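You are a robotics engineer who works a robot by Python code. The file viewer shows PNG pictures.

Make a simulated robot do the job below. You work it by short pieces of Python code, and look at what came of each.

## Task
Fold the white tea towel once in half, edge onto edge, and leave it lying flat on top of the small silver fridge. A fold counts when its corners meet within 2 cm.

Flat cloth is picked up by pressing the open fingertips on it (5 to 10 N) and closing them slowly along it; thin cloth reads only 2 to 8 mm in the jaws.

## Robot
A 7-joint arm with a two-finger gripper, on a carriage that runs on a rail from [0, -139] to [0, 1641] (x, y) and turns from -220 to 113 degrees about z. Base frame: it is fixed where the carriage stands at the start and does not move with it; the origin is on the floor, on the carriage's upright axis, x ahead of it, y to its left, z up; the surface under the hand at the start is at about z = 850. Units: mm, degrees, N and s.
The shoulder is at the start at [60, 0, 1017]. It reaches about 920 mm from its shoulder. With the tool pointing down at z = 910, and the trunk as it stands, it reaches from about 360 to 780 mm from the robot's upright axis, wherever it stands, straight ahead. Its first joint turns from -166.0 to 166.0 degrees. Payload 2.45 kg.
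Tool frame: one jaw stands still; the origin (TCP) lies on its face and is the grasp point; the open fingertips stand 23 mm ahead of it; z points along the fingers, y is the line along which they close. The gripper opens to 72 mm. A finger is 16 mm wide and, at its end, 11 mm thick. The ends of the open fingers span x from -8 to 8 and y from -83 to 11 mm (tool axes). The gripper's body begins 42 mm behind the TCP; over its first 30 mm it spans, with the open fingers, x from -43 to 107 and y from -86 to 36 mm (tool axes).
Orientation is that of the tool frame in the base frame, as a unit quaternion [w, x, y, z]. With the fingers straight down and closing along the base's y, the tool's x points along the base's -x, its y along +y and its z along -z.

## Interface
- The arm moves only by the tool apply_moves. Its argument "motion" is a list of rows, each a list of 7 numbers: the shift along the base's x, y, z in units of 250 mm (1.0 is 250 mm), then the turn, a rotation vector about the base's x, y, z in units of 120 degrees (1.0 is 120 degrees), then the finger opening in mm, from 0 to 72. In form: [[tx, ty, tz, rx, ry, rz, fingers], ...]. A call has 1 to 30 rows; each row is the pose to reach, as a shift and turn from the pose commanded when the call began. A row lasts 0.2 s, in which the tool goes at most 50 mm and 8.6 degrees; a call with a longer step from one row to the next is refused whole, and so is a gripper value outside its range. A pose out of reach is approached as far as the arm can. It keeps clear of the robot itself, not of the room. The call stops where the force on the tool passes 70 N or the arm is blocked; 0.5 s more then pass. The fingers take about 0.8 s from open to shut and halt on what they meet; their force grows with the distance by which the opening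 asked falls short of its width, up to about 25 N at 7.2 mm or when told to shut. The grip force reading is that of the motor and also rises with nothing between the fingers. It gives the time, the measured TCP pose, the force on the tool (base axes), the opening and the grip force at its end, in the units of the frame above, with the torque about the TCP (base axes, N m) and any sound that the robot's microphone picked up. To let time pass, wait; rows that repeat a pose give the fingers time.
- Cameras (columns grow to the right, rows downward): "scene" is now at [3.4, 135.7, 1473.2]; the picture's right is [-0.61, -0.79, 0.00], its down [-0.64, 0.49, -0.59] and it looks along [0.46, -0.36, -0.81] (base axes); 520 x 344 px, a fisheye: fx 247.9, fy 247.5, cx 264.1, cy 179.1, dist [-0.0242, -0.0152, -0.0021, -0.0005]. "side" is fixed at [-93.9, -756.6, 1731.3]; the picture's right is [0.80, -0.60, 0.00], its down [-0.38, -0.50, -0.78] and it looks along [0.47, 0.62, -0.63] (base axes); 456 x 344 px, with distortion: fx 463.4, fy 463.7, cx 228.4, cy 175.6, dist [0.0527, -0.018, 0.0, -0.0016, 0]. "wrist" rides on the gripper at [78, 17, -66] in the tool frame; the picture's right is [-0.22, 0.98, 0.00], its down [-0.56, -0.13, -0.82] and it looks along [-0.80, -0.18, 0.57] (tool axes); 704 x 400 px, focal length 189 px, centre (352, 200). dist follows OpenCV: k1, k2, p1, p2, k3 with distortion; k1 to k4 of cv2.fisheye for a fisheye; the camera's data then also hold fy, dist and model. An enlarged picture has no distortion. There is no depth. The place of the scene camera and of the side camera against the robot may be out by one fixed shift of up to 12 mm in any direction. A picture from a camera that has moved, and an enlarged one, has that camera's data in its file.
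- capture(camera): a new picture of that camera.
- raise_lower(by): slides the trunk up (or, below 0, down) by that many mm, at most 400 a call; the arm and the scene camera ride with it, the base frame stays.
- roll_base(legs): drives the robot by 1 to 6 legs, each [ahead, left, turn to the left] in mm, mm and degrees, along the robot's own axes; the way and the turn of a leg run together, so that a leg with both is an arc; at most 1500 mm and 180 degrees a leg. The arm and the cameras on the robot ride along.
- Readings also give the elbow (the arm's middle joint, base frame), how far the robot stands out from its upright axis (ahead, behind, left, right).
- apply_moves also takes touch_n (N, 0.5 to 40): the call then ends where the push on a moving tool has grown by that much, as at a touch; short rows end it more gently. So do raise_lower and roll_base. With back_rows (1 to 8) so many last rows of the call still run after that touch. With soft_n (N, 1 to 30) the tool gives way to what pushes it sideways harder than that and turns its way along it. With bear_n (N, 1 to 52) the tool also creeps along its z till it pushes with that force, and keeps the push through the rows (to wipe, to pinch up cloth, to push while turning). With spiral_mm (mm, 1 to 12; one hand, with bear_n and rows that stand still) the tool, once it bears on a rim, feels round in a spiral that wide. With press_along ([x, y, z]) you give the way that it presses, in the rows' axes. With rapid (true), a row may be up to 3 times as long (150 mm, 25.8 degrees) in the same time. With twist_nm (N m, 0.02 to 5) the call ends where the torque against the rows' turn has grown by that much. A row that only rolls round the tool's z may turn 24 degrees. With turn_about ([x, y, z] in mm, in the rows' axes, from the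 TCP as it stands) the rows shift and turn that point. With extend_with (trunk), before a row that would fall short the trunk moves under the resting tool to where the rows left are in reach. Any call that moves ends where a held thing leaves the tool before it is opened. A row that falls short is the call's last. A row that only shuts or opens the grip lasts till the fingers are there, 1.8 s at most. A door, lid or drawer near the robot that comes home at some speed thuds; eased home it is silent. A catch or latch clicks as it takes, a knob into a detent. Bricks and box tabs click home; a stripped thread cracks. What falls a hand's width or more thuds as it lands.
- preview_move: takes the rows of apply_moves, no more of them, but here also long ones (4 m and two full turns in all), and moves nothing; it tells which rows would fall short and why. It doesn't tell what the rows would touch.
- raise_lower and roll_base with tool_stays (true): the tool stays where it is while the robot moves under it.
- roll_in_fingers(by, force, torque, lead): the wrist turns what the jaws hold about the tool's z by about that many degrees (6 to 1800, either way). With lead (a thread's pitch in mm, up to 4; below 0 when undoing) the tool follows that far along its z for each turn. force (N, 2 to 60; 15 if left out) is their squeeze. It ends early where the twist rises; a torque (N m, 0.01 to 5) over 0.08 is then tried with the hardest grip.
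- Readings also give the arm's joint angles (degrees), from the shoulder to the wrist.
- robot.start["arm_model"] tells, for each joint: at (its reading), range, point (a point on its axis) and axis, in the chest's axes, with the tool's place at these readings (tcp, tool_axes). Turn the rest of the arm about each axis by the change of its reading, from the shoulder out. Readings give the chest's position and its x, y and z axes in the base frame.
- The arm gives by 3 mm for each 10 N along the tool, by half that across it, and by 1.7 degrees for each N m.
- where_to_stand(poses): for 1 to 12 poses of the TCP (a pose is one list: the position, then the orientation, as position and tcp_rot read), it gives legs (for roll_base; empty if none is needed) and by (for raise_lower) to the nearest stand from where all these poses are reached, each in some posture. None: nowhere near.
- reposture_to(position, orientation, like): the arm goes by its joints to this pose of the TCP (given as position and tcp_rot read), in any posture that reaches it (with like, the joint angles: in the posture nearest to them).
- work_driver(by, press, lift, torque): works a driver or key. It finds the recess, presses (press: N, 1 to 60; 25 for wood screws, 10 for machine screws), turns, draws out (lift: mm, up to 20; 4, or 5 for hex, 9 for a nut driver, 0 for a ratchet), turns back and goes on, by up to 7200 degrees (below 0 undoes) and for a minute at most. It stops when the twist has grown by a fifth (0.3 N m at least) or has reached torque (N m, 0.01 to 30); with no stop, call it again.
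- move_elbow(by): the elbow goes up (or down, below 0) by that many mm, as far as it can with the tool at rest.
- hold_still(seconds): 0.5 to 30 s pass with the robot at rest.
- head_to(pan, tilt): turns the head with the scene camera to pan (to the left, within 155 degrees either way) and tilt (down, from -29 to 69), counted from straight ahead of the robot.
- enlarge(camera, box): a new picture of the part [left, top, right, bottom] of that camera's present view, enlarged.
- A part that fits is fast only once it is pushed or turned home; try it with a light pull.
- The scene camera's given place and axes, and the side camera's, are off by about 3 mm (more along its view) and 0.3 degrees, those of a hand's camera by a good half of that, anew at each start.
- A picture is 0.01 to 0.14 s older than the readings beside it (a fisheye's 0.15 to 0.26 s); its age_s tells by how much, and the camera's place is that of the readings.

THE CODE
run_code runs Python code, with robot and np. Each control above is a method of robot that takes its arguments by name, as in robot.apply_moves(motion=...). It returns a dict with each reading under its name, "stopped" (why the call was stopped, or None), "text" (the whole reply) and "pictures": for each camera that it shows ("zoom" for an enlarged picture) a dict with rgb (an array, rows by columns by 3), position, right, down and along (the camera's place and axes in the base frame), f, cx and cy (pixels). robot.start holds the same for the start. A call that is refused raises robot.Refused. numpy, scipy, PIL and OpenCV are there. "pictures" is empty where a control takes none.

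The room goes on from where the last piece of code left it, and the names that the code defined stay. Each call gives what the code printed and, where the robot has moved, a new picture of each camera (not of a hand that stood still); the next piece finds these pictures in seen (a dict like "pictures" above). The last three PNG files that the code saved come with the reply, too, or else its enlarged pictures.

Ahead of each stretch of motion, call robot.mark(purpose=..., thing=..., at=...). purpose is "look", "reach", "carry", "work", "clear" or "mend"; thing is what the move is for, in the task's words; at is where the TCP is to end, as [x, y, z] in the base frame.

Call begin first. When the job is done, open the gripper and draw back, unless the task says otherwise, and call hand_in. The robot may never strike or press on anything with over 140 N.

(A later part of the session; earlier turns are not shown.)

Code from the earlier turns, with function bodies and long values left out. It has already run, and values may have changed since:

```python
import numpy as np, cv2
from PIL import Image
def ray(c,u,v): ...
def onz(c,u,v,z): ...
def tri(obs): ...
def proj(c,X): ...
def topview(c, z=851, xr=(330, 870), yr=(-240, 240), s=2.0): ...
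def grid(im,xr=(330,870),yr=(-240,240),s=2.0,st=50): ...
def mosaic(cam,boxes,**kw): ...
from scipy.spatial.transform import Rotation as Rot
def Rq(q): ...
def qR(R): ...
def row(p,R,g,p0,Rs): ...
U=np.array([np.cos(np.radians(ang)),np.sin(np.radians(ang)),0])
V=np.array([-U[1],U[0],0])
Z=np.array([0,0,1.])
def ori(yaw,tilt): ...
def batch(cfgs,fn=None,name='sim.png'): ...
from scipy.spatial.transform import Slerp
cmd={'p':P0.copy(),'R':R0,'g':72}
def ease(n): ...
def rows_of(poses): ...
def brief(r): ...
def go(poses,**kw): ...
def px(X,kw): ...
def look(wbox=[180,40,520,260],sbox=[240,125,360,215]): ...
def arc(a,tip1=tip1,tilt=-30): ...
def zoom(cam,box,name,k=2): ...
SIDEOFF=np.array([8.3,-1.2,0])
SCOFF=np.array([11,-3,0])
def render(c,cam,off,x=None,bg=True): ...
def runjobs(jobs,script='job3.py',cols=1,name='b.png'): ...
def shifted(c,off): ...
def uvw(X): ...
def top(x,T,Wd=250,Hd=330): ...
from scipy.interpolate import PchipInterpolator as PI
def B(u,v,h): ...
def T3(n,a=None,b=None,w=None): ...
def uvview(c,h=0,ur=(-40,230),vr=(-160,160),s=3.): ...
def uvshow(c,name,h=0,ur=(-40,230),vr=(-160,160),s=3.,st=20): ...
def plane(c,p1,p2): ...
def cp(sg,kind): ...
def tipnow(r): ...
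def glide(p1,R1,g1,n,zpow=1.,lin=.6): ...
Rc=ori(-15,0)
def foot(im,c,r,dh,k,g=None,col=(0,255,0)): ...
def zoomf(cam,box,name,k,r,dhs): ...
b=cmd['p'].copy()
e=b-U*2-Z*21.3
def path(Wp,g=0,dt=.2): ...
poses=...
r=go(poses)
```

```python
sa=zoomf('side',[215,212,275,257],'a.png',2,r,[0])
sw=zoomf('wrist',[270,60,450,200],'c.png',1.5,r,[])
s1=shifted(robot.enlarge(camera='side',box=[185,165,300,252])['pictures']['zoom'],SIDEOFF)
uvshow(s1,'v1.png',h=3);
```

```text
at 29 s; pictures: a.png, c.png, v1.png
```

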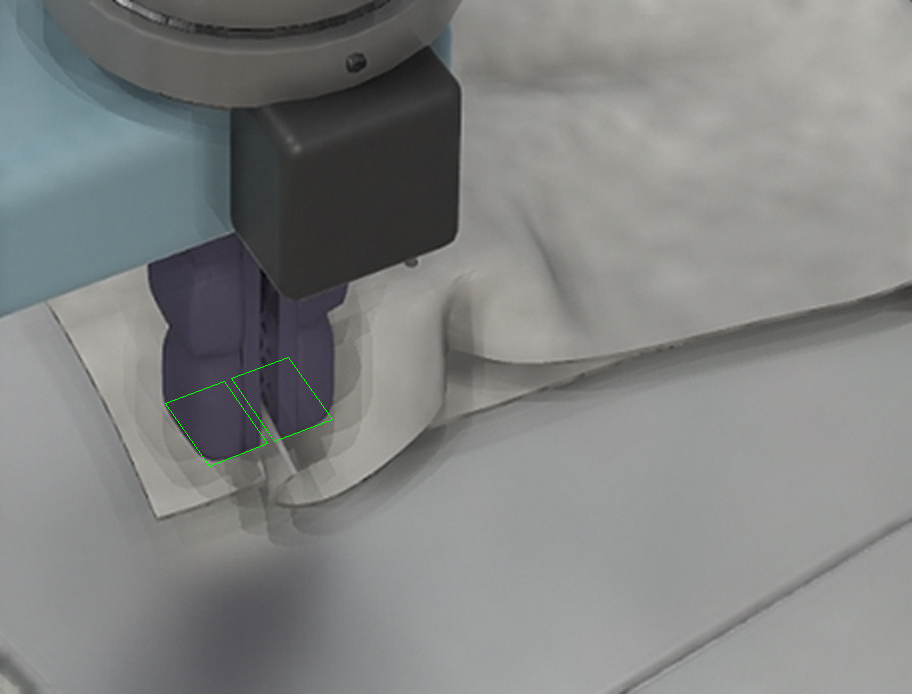

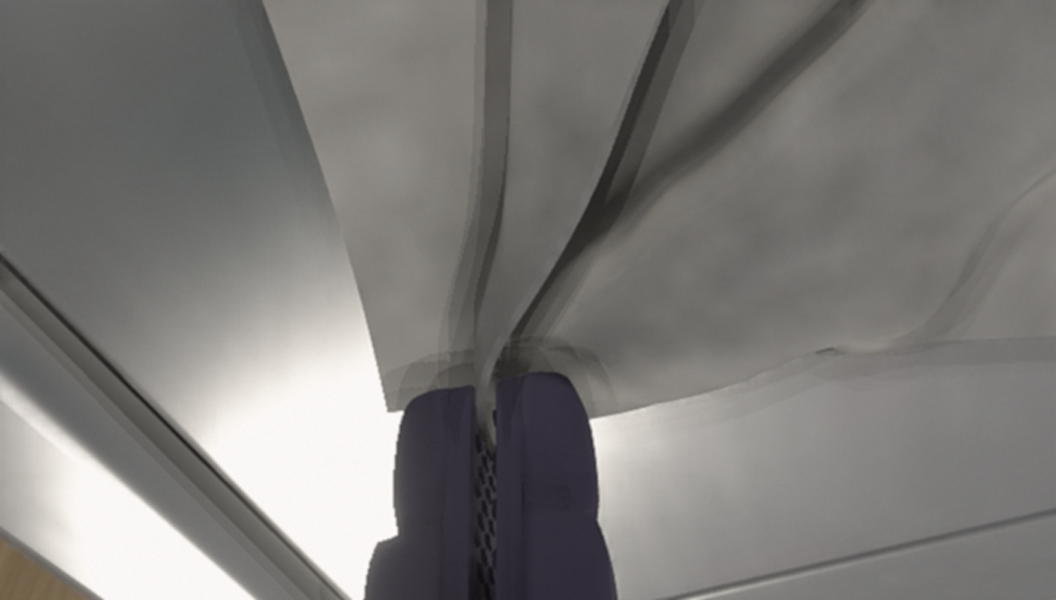

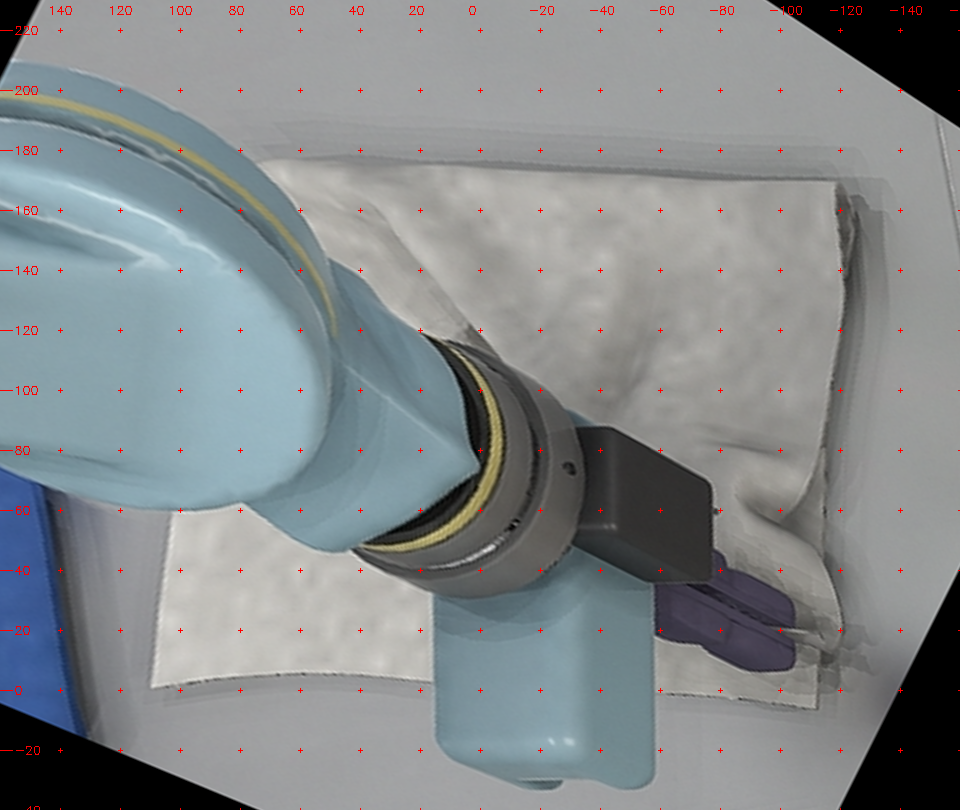

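```python
cmd['p']=np.array(r['position'],float)
Rr=ori(-90,0)
def P(u,v,h,R,g): return (B(u,v,h)-R.apply([0,0,23]),R,g)
poses=[P(9,-104,11,Rr,0),P(2,-102.5,9,Rr,0),P(-1,-102,8,Rr,0),P(-1,-102,8,Rr,8),P(-2,-102,7.5,Rr,16),P(-8,-102.5,7,Rr,20),P(-16,-103,8,Rr,24),P(-22,-102,18,Rr,24)]
robot.mark(purpose='work',thing='right corner of the white tea towel',at=[float(v) for v in poses[2][0]])
poses+= [P(-20,-96,40,ori(-85,0),24),P(-12,-82,62,ori(-78,0),24),P(-2,-62,78,ori(-70,0),24),P(8,-42,86,ori(-62,0),24),P(14,-28,88,ori(-56,0),24),P(16,-22,88,ori(-53,0),24)]
print(robot.preview_move(motion=rows_of(poses))['text'])
r=go(poses[:3])
robot.mark(purpose='clear',thing='right corner of the white tea towel',at=[float(v) for v in poses[-1][0]])
r=go(poses[3:])
print(uvw(tipnow(r)))
sw=zoomf('wrist',[130,0,570,250],'c.png',1.5,r,[])
sa=zoomf('side',[185,160,305,260],'a.png',2,r,[])
sb=zoomf('scene',[165,125,260,220],'b.png',1.7,r,[])
```

```text
every row is in reach
t: 30.2
position: [399.0, -100.9, 882.6]
tcp_rot: [0.001, 0.767, 0.642, 0.002]
wrist_force: [0.5, 0.0, 0.4]
wrist_torque: [0.04, -0.01, 0.05]
grip_width: 1.3
grip_force: 24.7
joint angles: [-11.9, 31.6, -35.4, 135.5, 39.4, 28.7, 29.6]
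elbow: [299.8, 29.1, 1344.1]
joints allow a turn about the tool's z of: [240.0, -310.0]
trunk travel left (down, up): [-500.0, 90.0]
robot x, y, heading: [-2.1, 0.4, -0.2]
stands out: [458.0, 228.0, 1851.0, 349.0]
chest position: [-0.2, 0.7, 1016.0]
chest axes: [[1.0, 0.0, 0.0], [0.0, 1.0, 0.0], [0.0, 0.0, 1.0]]
head pan, tilt: [-37.7, 54.0]
t: 33.0
position: [429.4, -25.2, 961.7]
tcp_rot: [0.001, 0.526, 0.85, -0.002]
wrist_force: [-0.4, -0.1, 0.8]
wrist_torque: [0.02, 0.02, 0.02]
grip_width: 23.8
grip_force: 0.1
joint angles: [-28.5, 21.4, -38.8, 128.9, 11.4, 42.2, 26.0]
elbow: [226.4, 64.5, 1383.4]
joints allow a turn about the tool's z of: [270.0, -270.0]
trunk travel left (down, up): [-500.0, 90.0]
robot x, y, heading: [-2.1, 0.4, -0.2]
stands out: [493.0, 228.0, 1851.0, 349.0]
chest position: [-0.2, 0.7, 1016.0]
chest axes: [[1.0, 0.0, 0.0], [0.0, 1.0, 0.0], [0.0, 0.0, 1.0]]
head pan, tilt: [-37.7, 54.0]
[ 14.4 -21.   87.7]
at 33 s; pictures: scene, wrist, side, c.png, a.png, b.png
```

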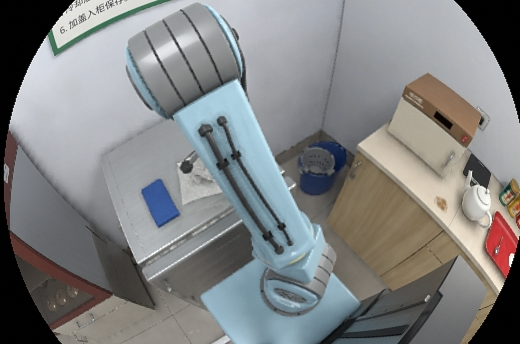

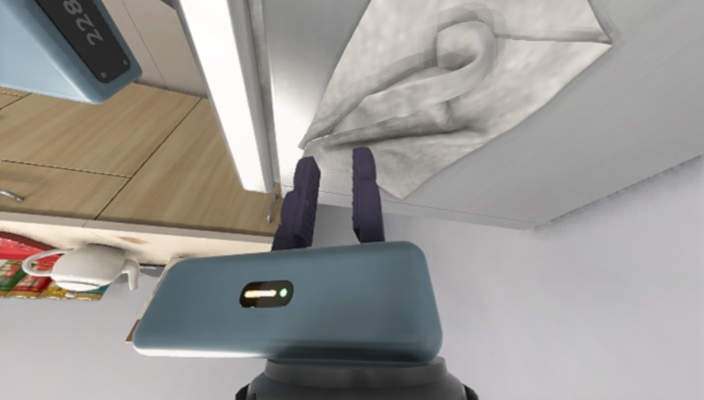

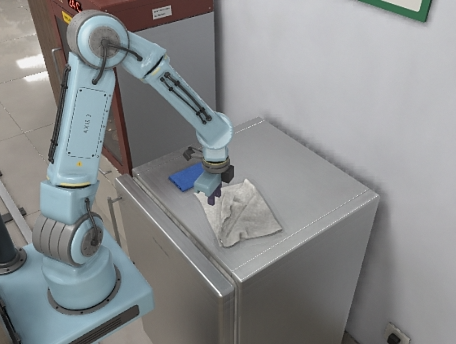

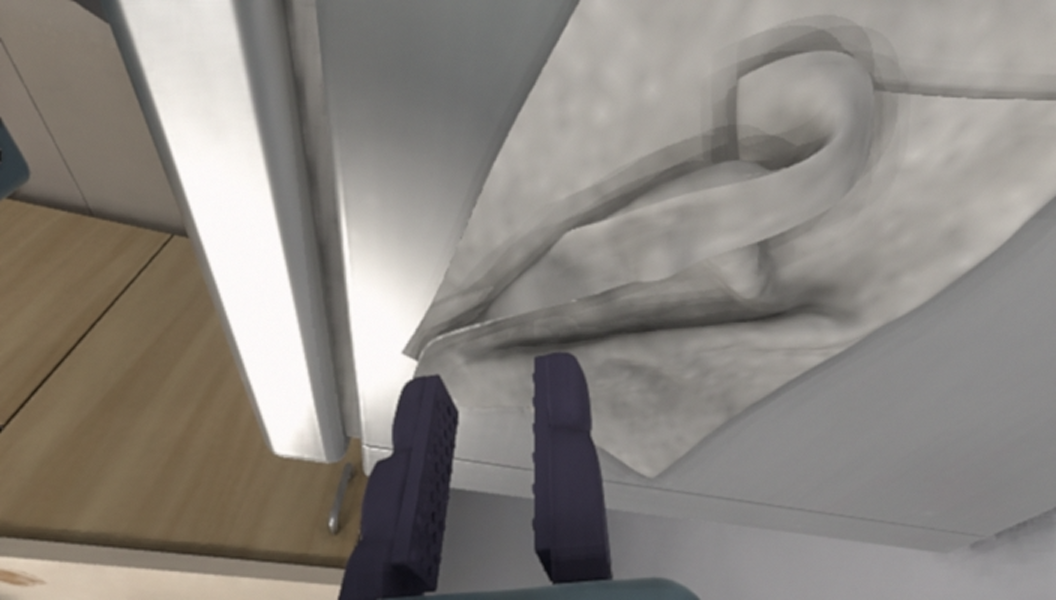

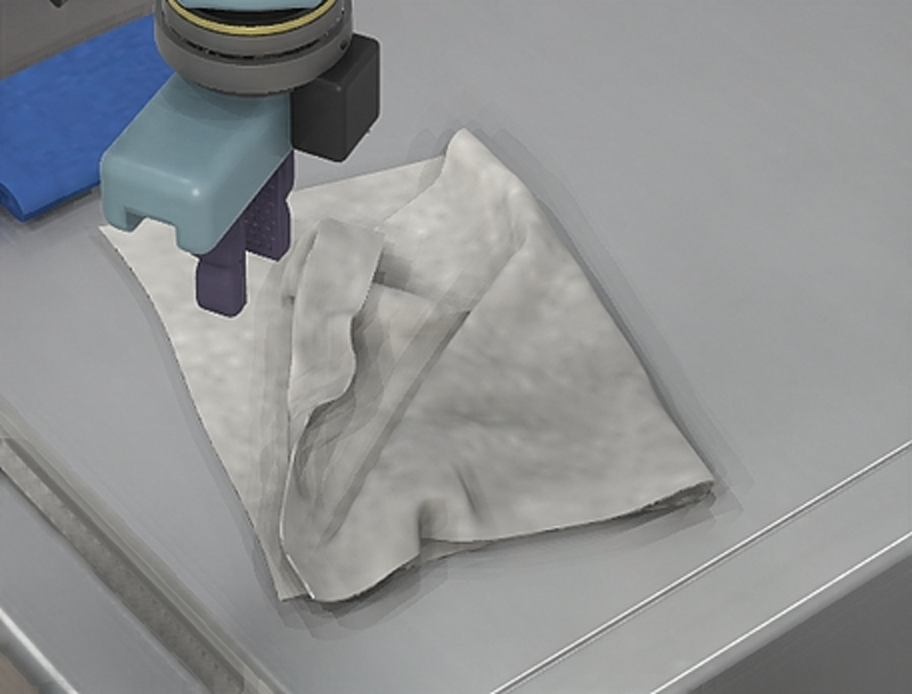

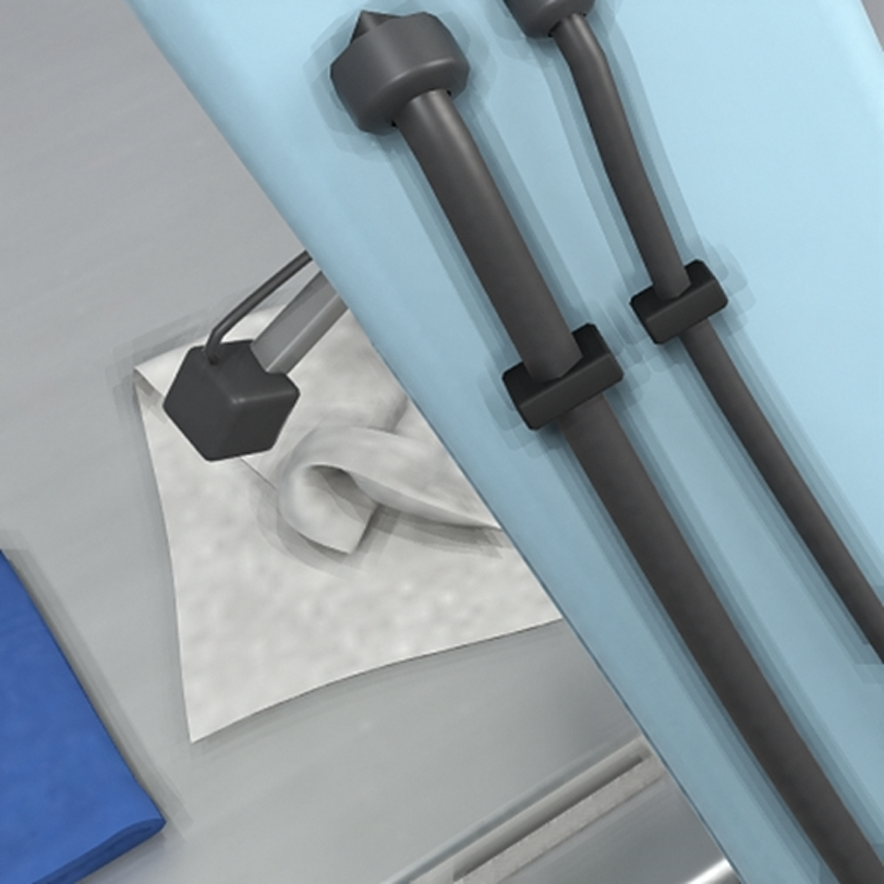

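```python
s1=shifted(robot.enlarge(camera='side',box=[185,165,300,255])['pictures']['zoom'],SIDEOFF)
uvshow(s1,'v1.png',h=2,ur=(-60,220));
uvshow(seen['wrist'],'v3.png',h=2,ur=(-60,220));
sw=zoomf('wrist',[385,0,535,130],'c.png',1.5,r,[])
```

```text
at 33 s; pictures: v1.png, v3.png, c.png
```

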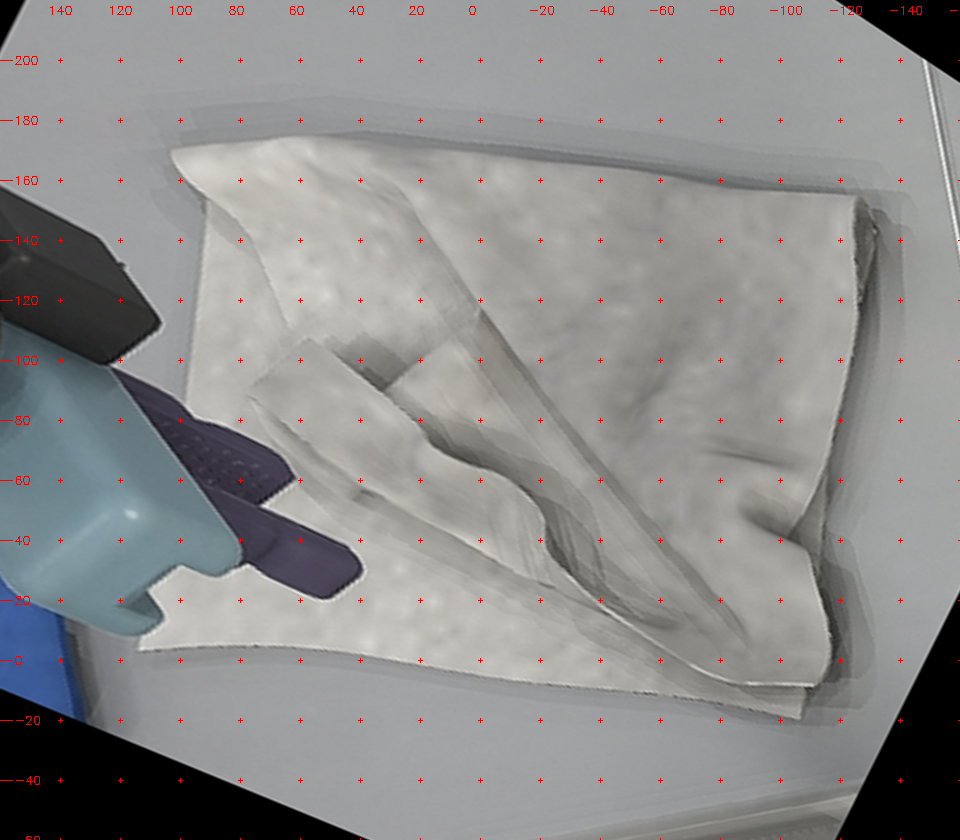

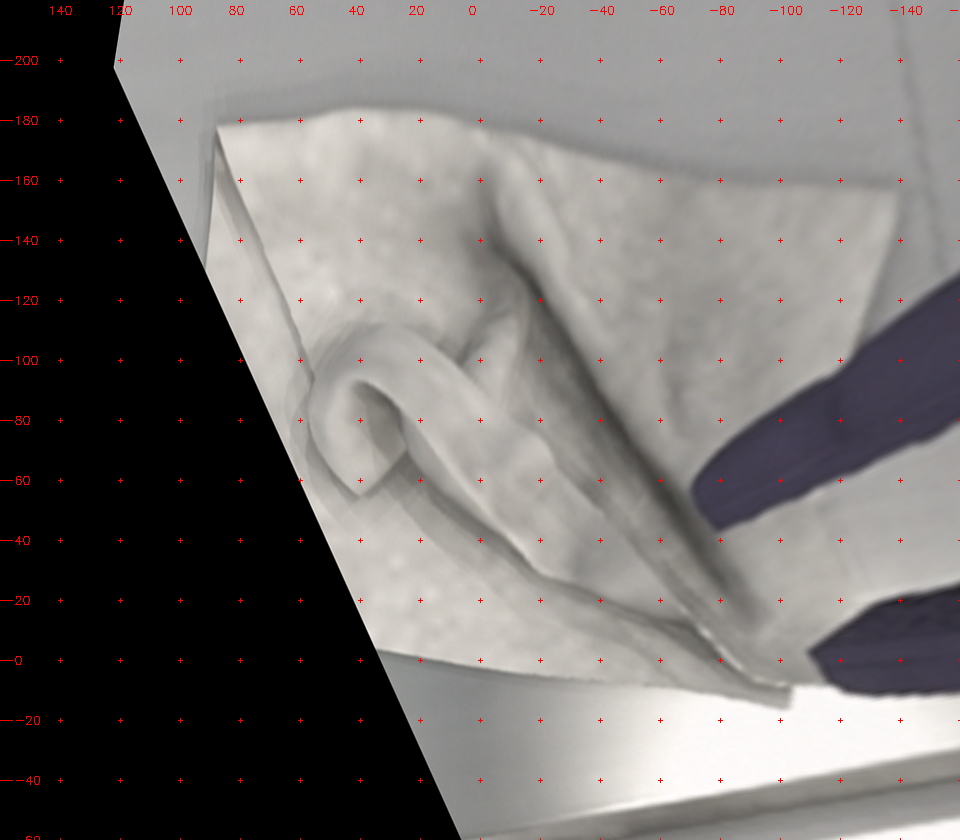

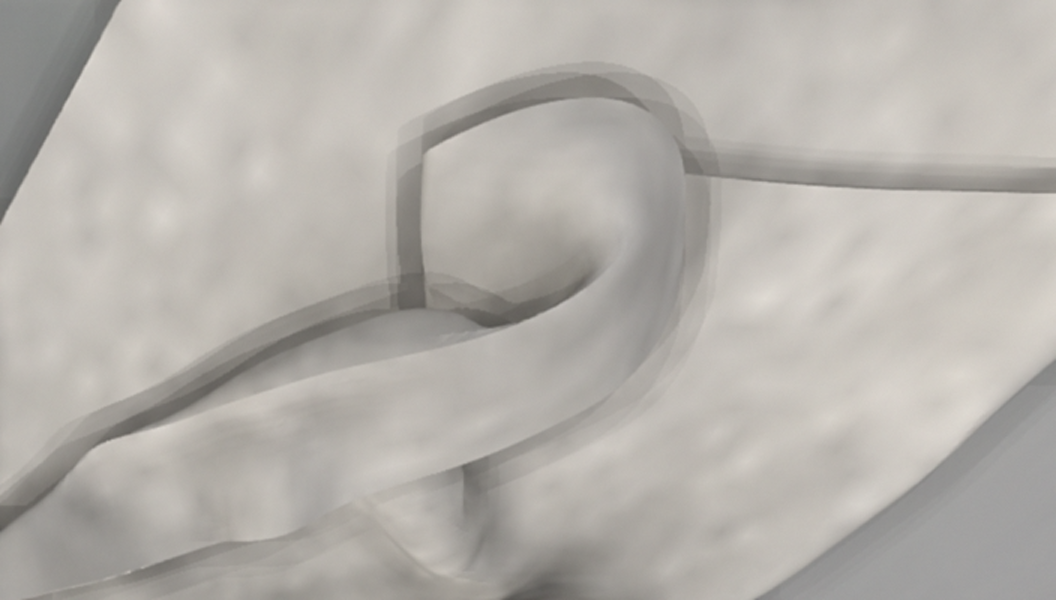

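```python
sa=zoomf('side',[208,180,268,226],'a.png',2,r,[])
sb=zoomf('scene',[183,160,223,200],'b.png',1.7,r,[])
s3=zoomf('side',[210,212,270,258],'d.png',2,r,[])
```

```text
at 33 s; pictures: a.png, b.png, d.png
```

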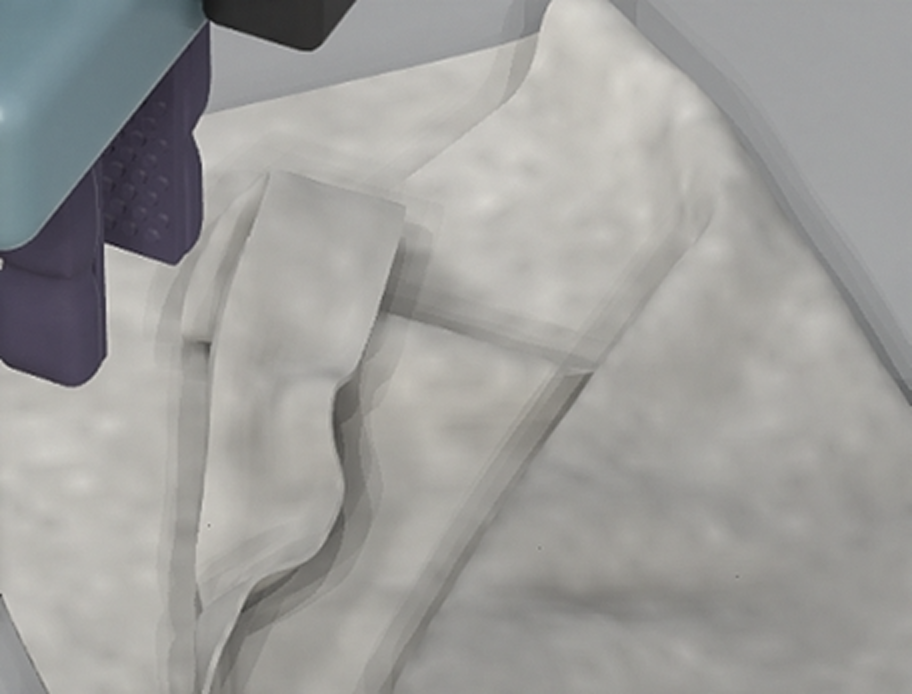

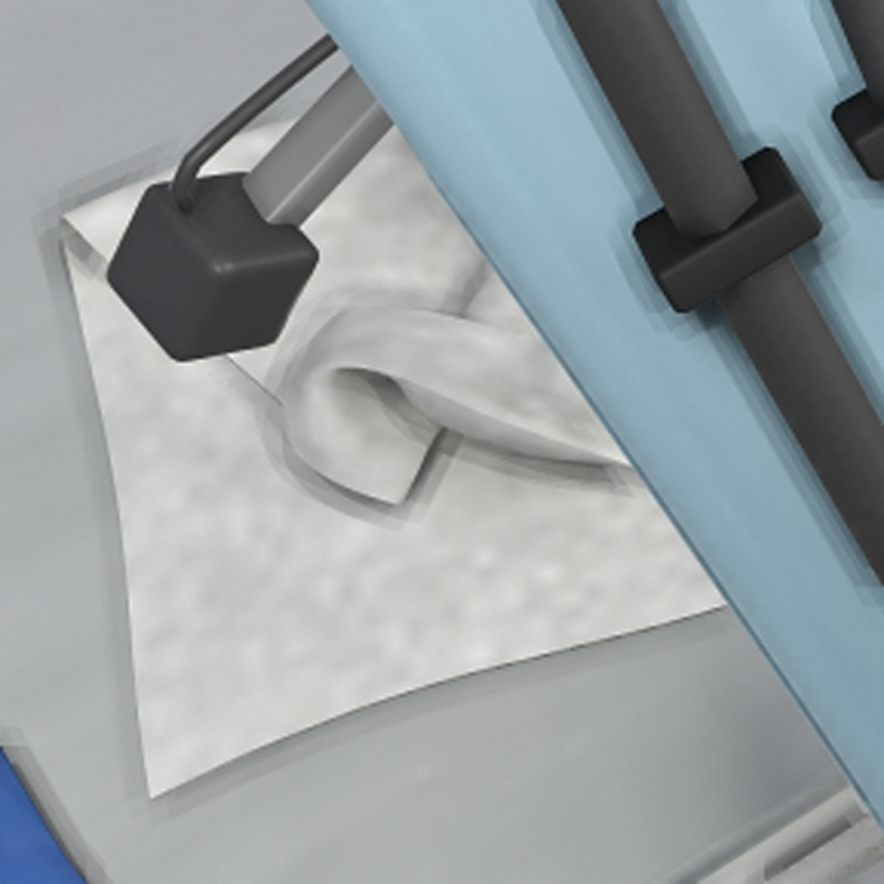

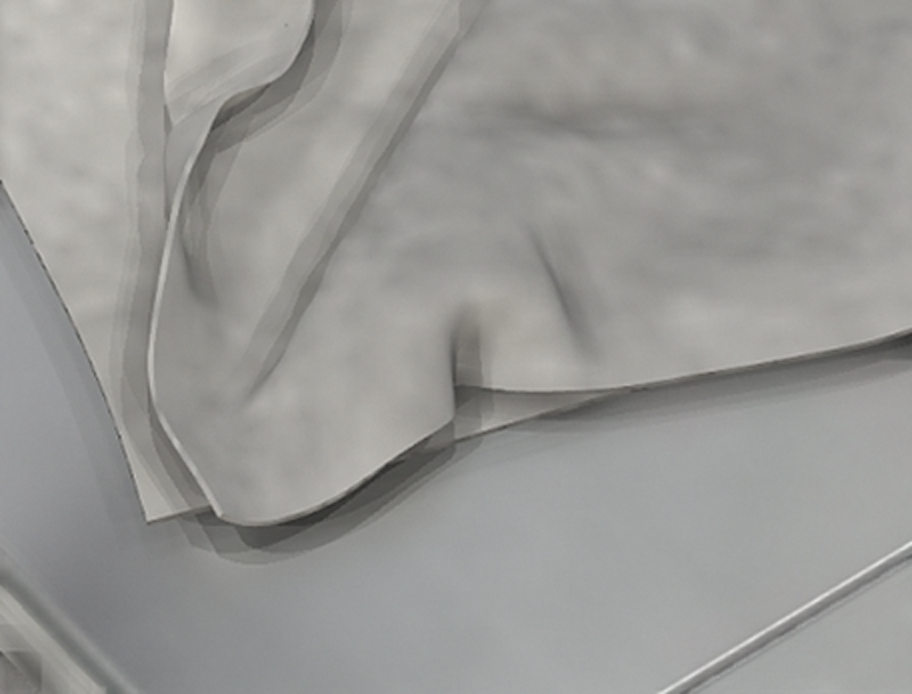

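```python
T3('L corner',(183,340),(401,503),(424,151))
T3('L corner aw',(183,340),None,(424,151))
T3('L corner bw',None,(401,503),(424,151))
T3('L corner ab',(183,340),(401,503))
def match(c1,pts1,k1,c2,poly2,k2):
    poly2=np.array(poly2,float);dense=np.concatenate([np.linspace(a,b,40) for a,b in zip(poly2[:-1],poly2[1:])])
    for q in pts1:
        res=[tri([(c1,q[0]/k1,q[1]/k1),(c2,d[0]/k2,d[1]/k2)]) for d in dense]
        i=int(np.argmin([e[0] for _,e in res]));print(q,dense[i].round(),uvw(res[i][0]),res[i][1][0])
far_sc=[(401,503),(360,495),(320,475),(292,445),(283,410),(290,375),(315,335),(350,308),(400,308),(470,318),(540,340)]
match(sw,[(470,125),(530,105),(590,98),(650,112),(682,160),(686,250),(660,340),(600,400),(470,462)],1.5,sb,far_sc,1.7)
print('side');match(sw,[(470,125),(530,105),(590,98)],1.5,sa,[(183,340),(188,290),(205,245),(240,200),(268,172)],2)
print('side edge');match(sw,[(423,200),(423,250),(425,303)],1.5,sb,[(401,503),(420,465),(443,428)],1.7)
T3('hem R',(218,513),None,None) if False else None
T3('curl inner',(268,172),(335,370),(618,250))
T3('curl outer',(403,208),(350,308),(600,400))
# check of the cameras on the lower left corner and crease
print(uvw(onz(sb,150/1.7,797/1.7,851.5)))
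```

```text
L corner [478.6  28.7 852.6] uvh [53.1 41.   1.6] [0.5, 1.7, 1.9]
L corner aw [478.5  27.9 854.5] uvh [53.1 40.2  3.5] [0.9, 0.9]
L corner bw [484.1  27.  842.8] uvh [58.8 40.3 -8.2] [1.1, 1.1]
L corner ab [478.2  29.6 851.9] uvh [52.5 41.7  0.9] [0.8, 0.8]
(470, 125) [384. 500.] [ 66.1  44.3 -14.6] 0.0
(530, 105) [353. 491.] [ 75.2  50.1 -19. ] 0.0
(590, 98) [324. 477.] [ 85.9  54.8 -23.6] 0.0
(650, 112) [299. 453.] [100.2  57.9 -29.3] 0.0
(682, 160) [306. 460.] [ 165.4   56.9 -114.4] 0.0
(686, 250) [389. 501.] [ 636.7   24.4 -760.4] 0.0
(660, 340) [344. 313.] [131.2  35.3 -22.8] 0.0
(600, 400) [456. 316.] [ 233.7    0.5 -161.5] 0.0
(470, 462) [470. 318.] [97.4  8.7  1.2] 1.9
side
(470, 125) [187. 295.] [55.8 45.4  8.7] 0.0
(530, 105) [199. 261.] [60.8 50.6 11.1] 0.0
(590, 98) [218. 229.] [66.6 54.6 13.7] 0.0
side edge
(423, 200) [418. 469.] [60.5 35.  -1.1] 0.0
(423, 250) [432. 445.] [65.6 29.8 -1.3] 0.0
(425, 303) [443. 428.] [73.1 24.7 -5.2] 1.3
curl inner [498.2  29.1 883.1] uvh [72.3 44.9 32.1] [0.8, 2.5, 1.8]
curl outer [516.9  13.2 875.8] uvh [93.5 32.6 24.8] [0.9, 3.3, 2.9]
[  2.7 114.1   0.5]
at 33 s; pictures: none, as the robot has not moved
```

```python
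cmd['p']=np.array(r['position'],float)
Rc=ori(0,0)
poses=glide(B(61,61,40)+Z*23,Rc,24,8,zpow=1.8,lin=.7)
print(robot.preview_move(motion=rows_of(poses))['text'])
robot.mark(purpose='reach',thing='left corner of the white tea towel',at=[float(v) for v in B(62,60,4)+Z*23])
r=go(poses)
print(uvw(tipnow(r)))
sw=zoomf('wrist',[230,20,450,190],'c.png',1.5,r,[28,36])
sa=zoomf('side',[205,178,265,224],'a.png',2,r,[28,36])
sb=zoomf('scene',[180,155,225,200],'b.png',1.7,r,[28,36])
```

```text
every row is in reach
t: 35.1
position: [489.9, 45.8, 915.7]
tcp_rot: [-0.001, 0.09, 0.996, 0.0]
wrist_force: [0.5, -1.0, 0.3]
wrist_torque: [0.01, -0.03, 0.01]
grip_width: 23.8
grip_force: 0.0
joint angles: [-20.2, 30.3, -18.1, 119.3, 6.9, 38.2, -9.3]
elbow: [287.2, 68.3, 1349.2]
joints allow a turn about the tool's z of: [300.0, -220.0]
trunk travel left (down, up): [-500.0, 90.0]
robot x, y, heading: [-2.1, 0.4, -0.2]
stands out: [547.0, 228.0, 1851.0, 349.0]
chest position: [-0.3, 0.7, 1016.0]
chest axes: [[1.0, 0.0, 0.0001], [0.0, 1.0, 0.0], [-0.0001, 0.0, 1.0]]
head pan, tilt: [-37.7, 54.0]
[61.1 59.8 41.7]
at 35 s; pictures: scene, wrist, side, c.png, a.png, b.png
```

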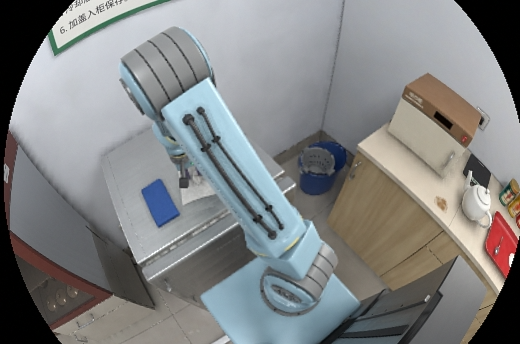

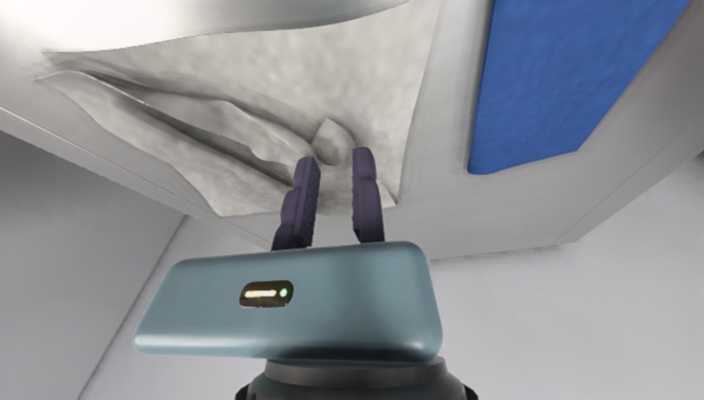

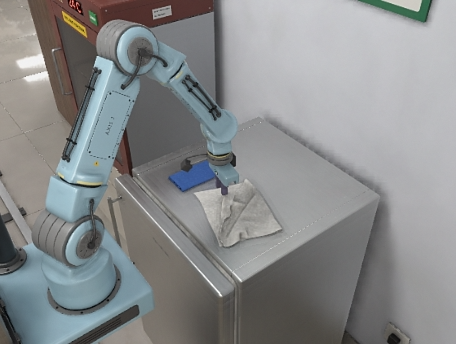

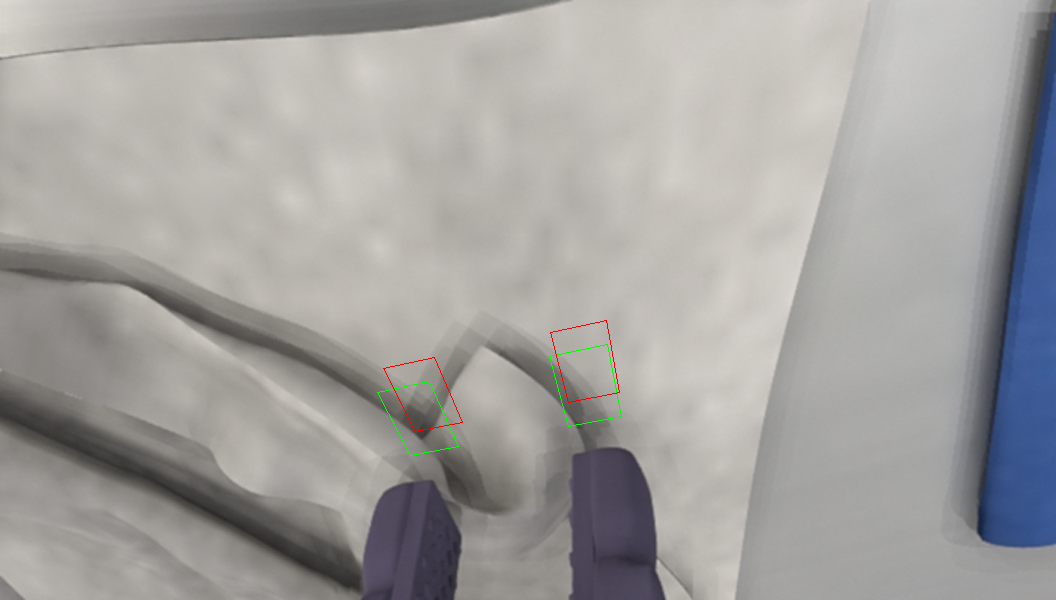

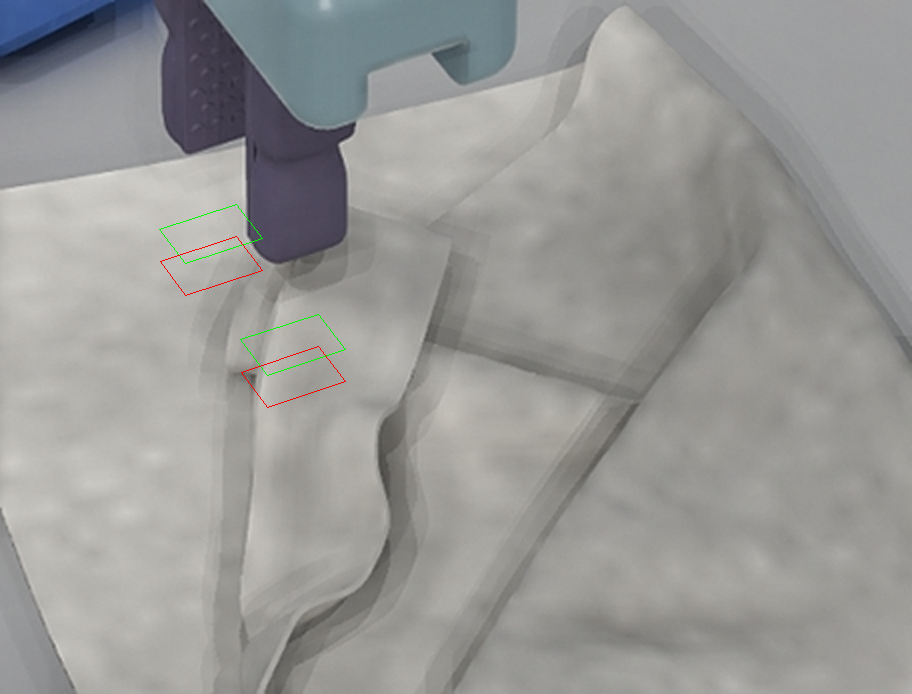

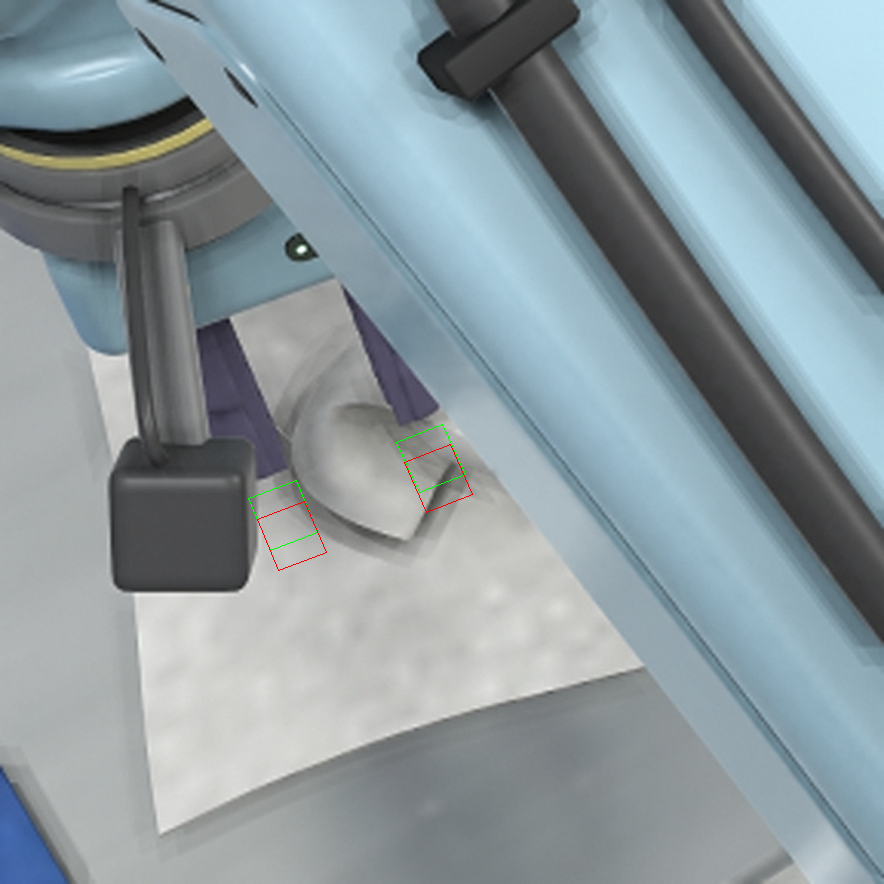

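```python
T3('corner',(228,372),(406,541),(482,347))
T3('corner aw',(228,372),None,(482,347))
print('far');match(sb,[(380,532),(350,518),(320,497),(297,468)],1.7,sa,[(228,372),(233,325),(248,280),(265,255)],2)
print('band');match(sw,[(400,455),(340,420),(240,365),(130,287)],1.5,sa,[(285,262),(268,320),(256,400),(248,500),(240,620)],2)
Image.fromarray(np.hstack([grid(uvview(c_,4,(30,110),(0,80),6.),xr=(30,110),yr=(0,80),s=6.,st=10) for c_ in (sw,sb,sa)])).save('v1.png')
```

```text
corner [480.7  31.  849.9] uvh [54.7 43.6 -1.1] [0.7, 1.7, 2.0]
corner aw [481.4  31.6 850.2] uvh [55.3 44.3 -0.8] [1.2, 1.2]
far
(380, 532) [231. 348.] [56.1 47.1  1.5] 0.0
(350, 518) [238. 311.] [60.1 52.   5.3] 0.0
(320, 497) [254. 272.] [65.6 56.3  9.5] 0.0
(297, 468) [265. 256.] [70.2 58.  13. ] 2.3
band
(400, 455) [276. 292.] [57.6 30.1 28.4] 0.0
(340, 420) [264. 349.] [50.4 20.9 24.7] 0.0
(240, 365) [252. 449.] [40.2  4.9 17.5] 0.0
(130, 287) [242. 589.] [ 28.6 -14.3   3.9] 0.1
at 35 s; pictures: v1.png
```

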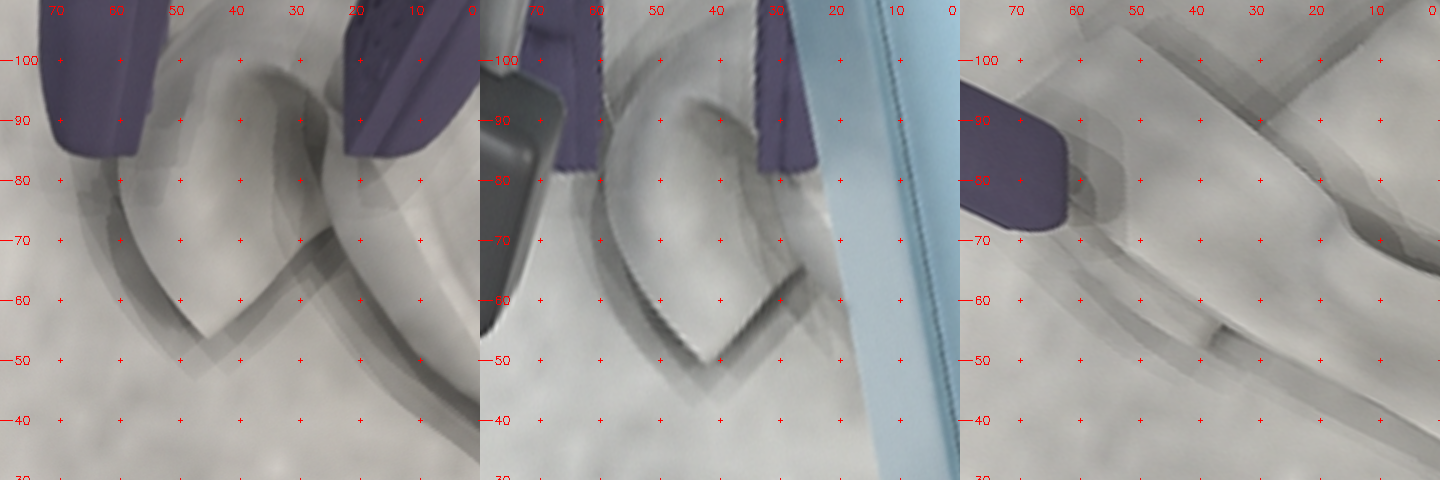

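```python
cmd['p']=np.array(r['position'],float)
poses=[P(53,62,37,Rc,21),P(46,63,27,Rc,21),P(47,63,18,Rc,21),P(54,63,11,Rc,21),P(60,62.5,6.5,Rc,21),P(62,62,4,Rc,21)]
r=go(poses)
print(uvw(tipnow(r)))
sw=zoomf('wrist',[260,70,430,200],'c.png',1.5,r,[])
sa=zoomf('side',[205,178,265,224],'a.png',2,r,[])
sb=zoomf('scene',[180,155,225,200],'b.png',1.7,r,[])
```

```text
t: 36.7
position: [492.8, 47.0, 876.4]
tcp_rot: [-0.001, 0.09, 0.996, -0.001]
wrist_force: [-0.3, 0.4, 4.1]
wrist_torque: [-0.05, 0.02, -0.04]
grip_width: 20.5
grip_force: 0.0
joint angles: [-19.1, 35.1, -16.7, 119.9, 12.3, 32.3, -10.9]
elbow: [311.2, 75.1, 1327.4]
joints allow a turn about the tool's z of: [290.0, -230.0]
trunk travel left (down, up): [-500.0, 90.0]
robot x, y, heading: [-2.1, 0.4, -0.2]
stands out: [550.0, 228.0, 1851.0, 349.0]
chest position: [-0.3, 0.7, 1016.6]
chest axes: [[1.0, 0.0, 0.0001], [0.0, 1.0, 0.0], [-0.0001, 0.0, 1.0]]
head pan, tilt: [-37.7, 54.0]
[63.7 61.5  2.4]
at 37 s; pictures: scene, wrist, side, c.png, a.png, b.png
```

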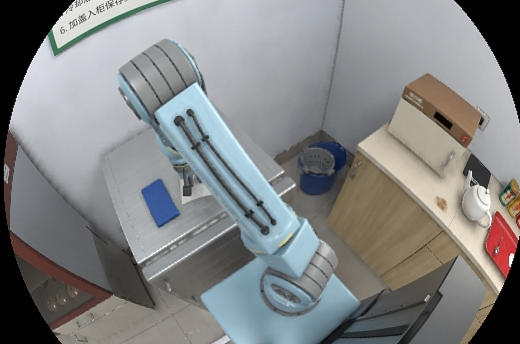

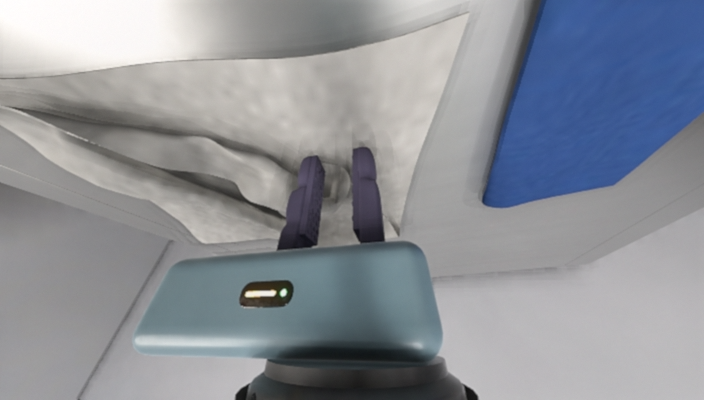

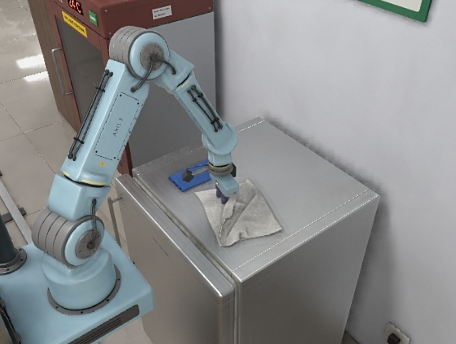

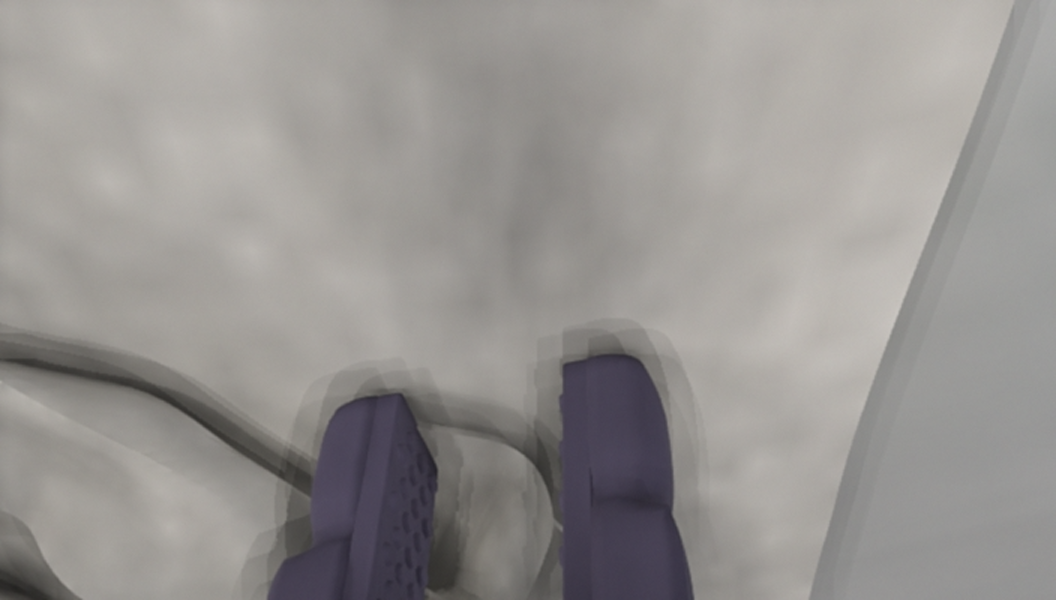

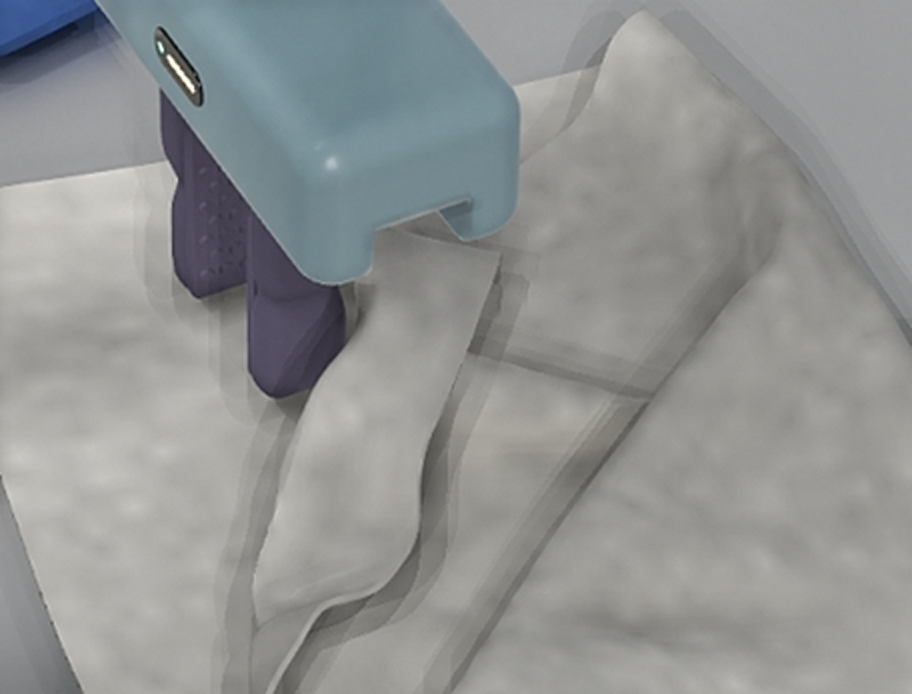

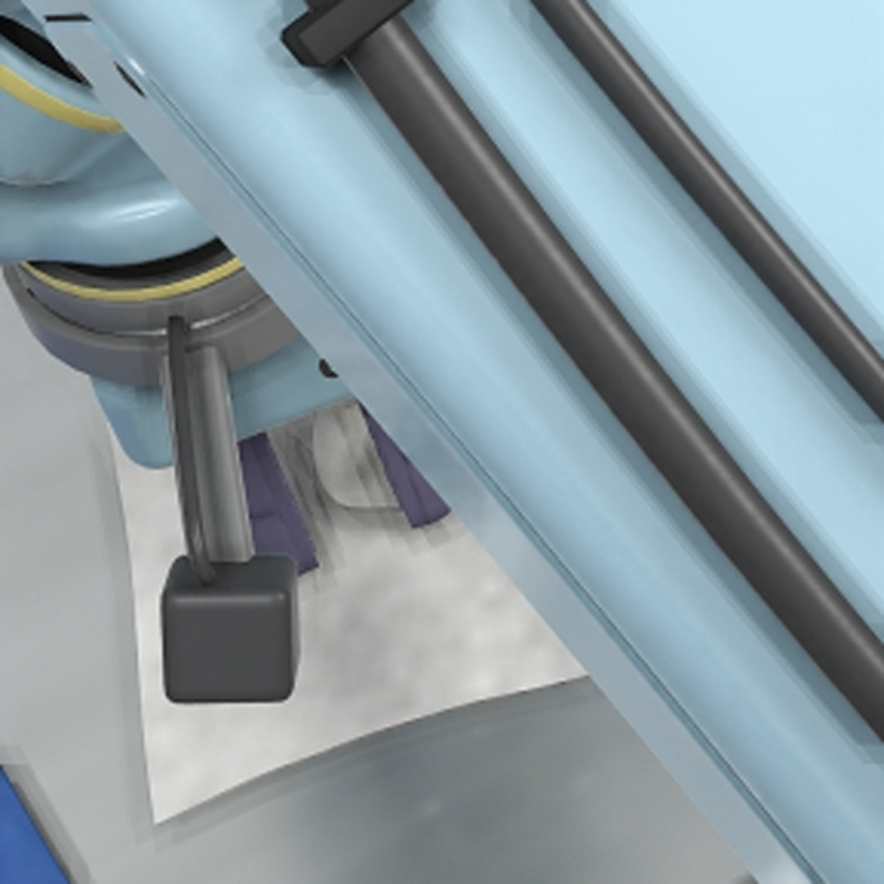

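```python
b=cmd['p'].copy()
poses=[(b+Z*1.0-V*dv,Rc,g) for dv,g in [(0,21),(4,21),(8,17),(12,13),(16,9),(18,5),(18,0),(18,0)]]
r=go(poses)
print(uvw(tipnow(r)))
sw=zoomf('wrist',[260,70,430,200],'c.png',1.5,r,[])
sa=zoomf('side',[205,178,265,224],'a.png',2,r,[])
```

```text
t: 38.8
position: [488.9, 30.5, 877.8]
tcp_rot: [-0.001, 0.089, 0.996, -0.001]
wrist_force: [-0.1, -1.1, 0.0]
mean force: [-0.34, -0.32, 0.52]
wrist_torque: [0.01, -0.04, -0.01]
grip_width: 1.1
grip_force: 24.9
joint angles: [-16.8, 34.5, -16.4, 120.9, 12.1, 31.6, -12.7]
elbow: [308.2, 66.7, 1331.2]
joints allow a turn about the tool's z of: [300.0, -220.0]
trunk travel left (down, up): [-500.0, 90.0]
robot x, y, heading: [-2.1, 0.4, -0.2]
stands out: [548.0, 228.0, 1851.0, 349.0]
chest position: [-0.2, 0.7, 1016.5]
chest axes: [[1.0, 0.0, 0.0], [0.0, 1.0, 0.0], [0.0, 0.0, 1.0]]
head pan, tilt: [-37.7, 54.0]
[62.8 44.5  3.8]
at 39 s; pictures: scene, wrist, side, c.png, a.png
```

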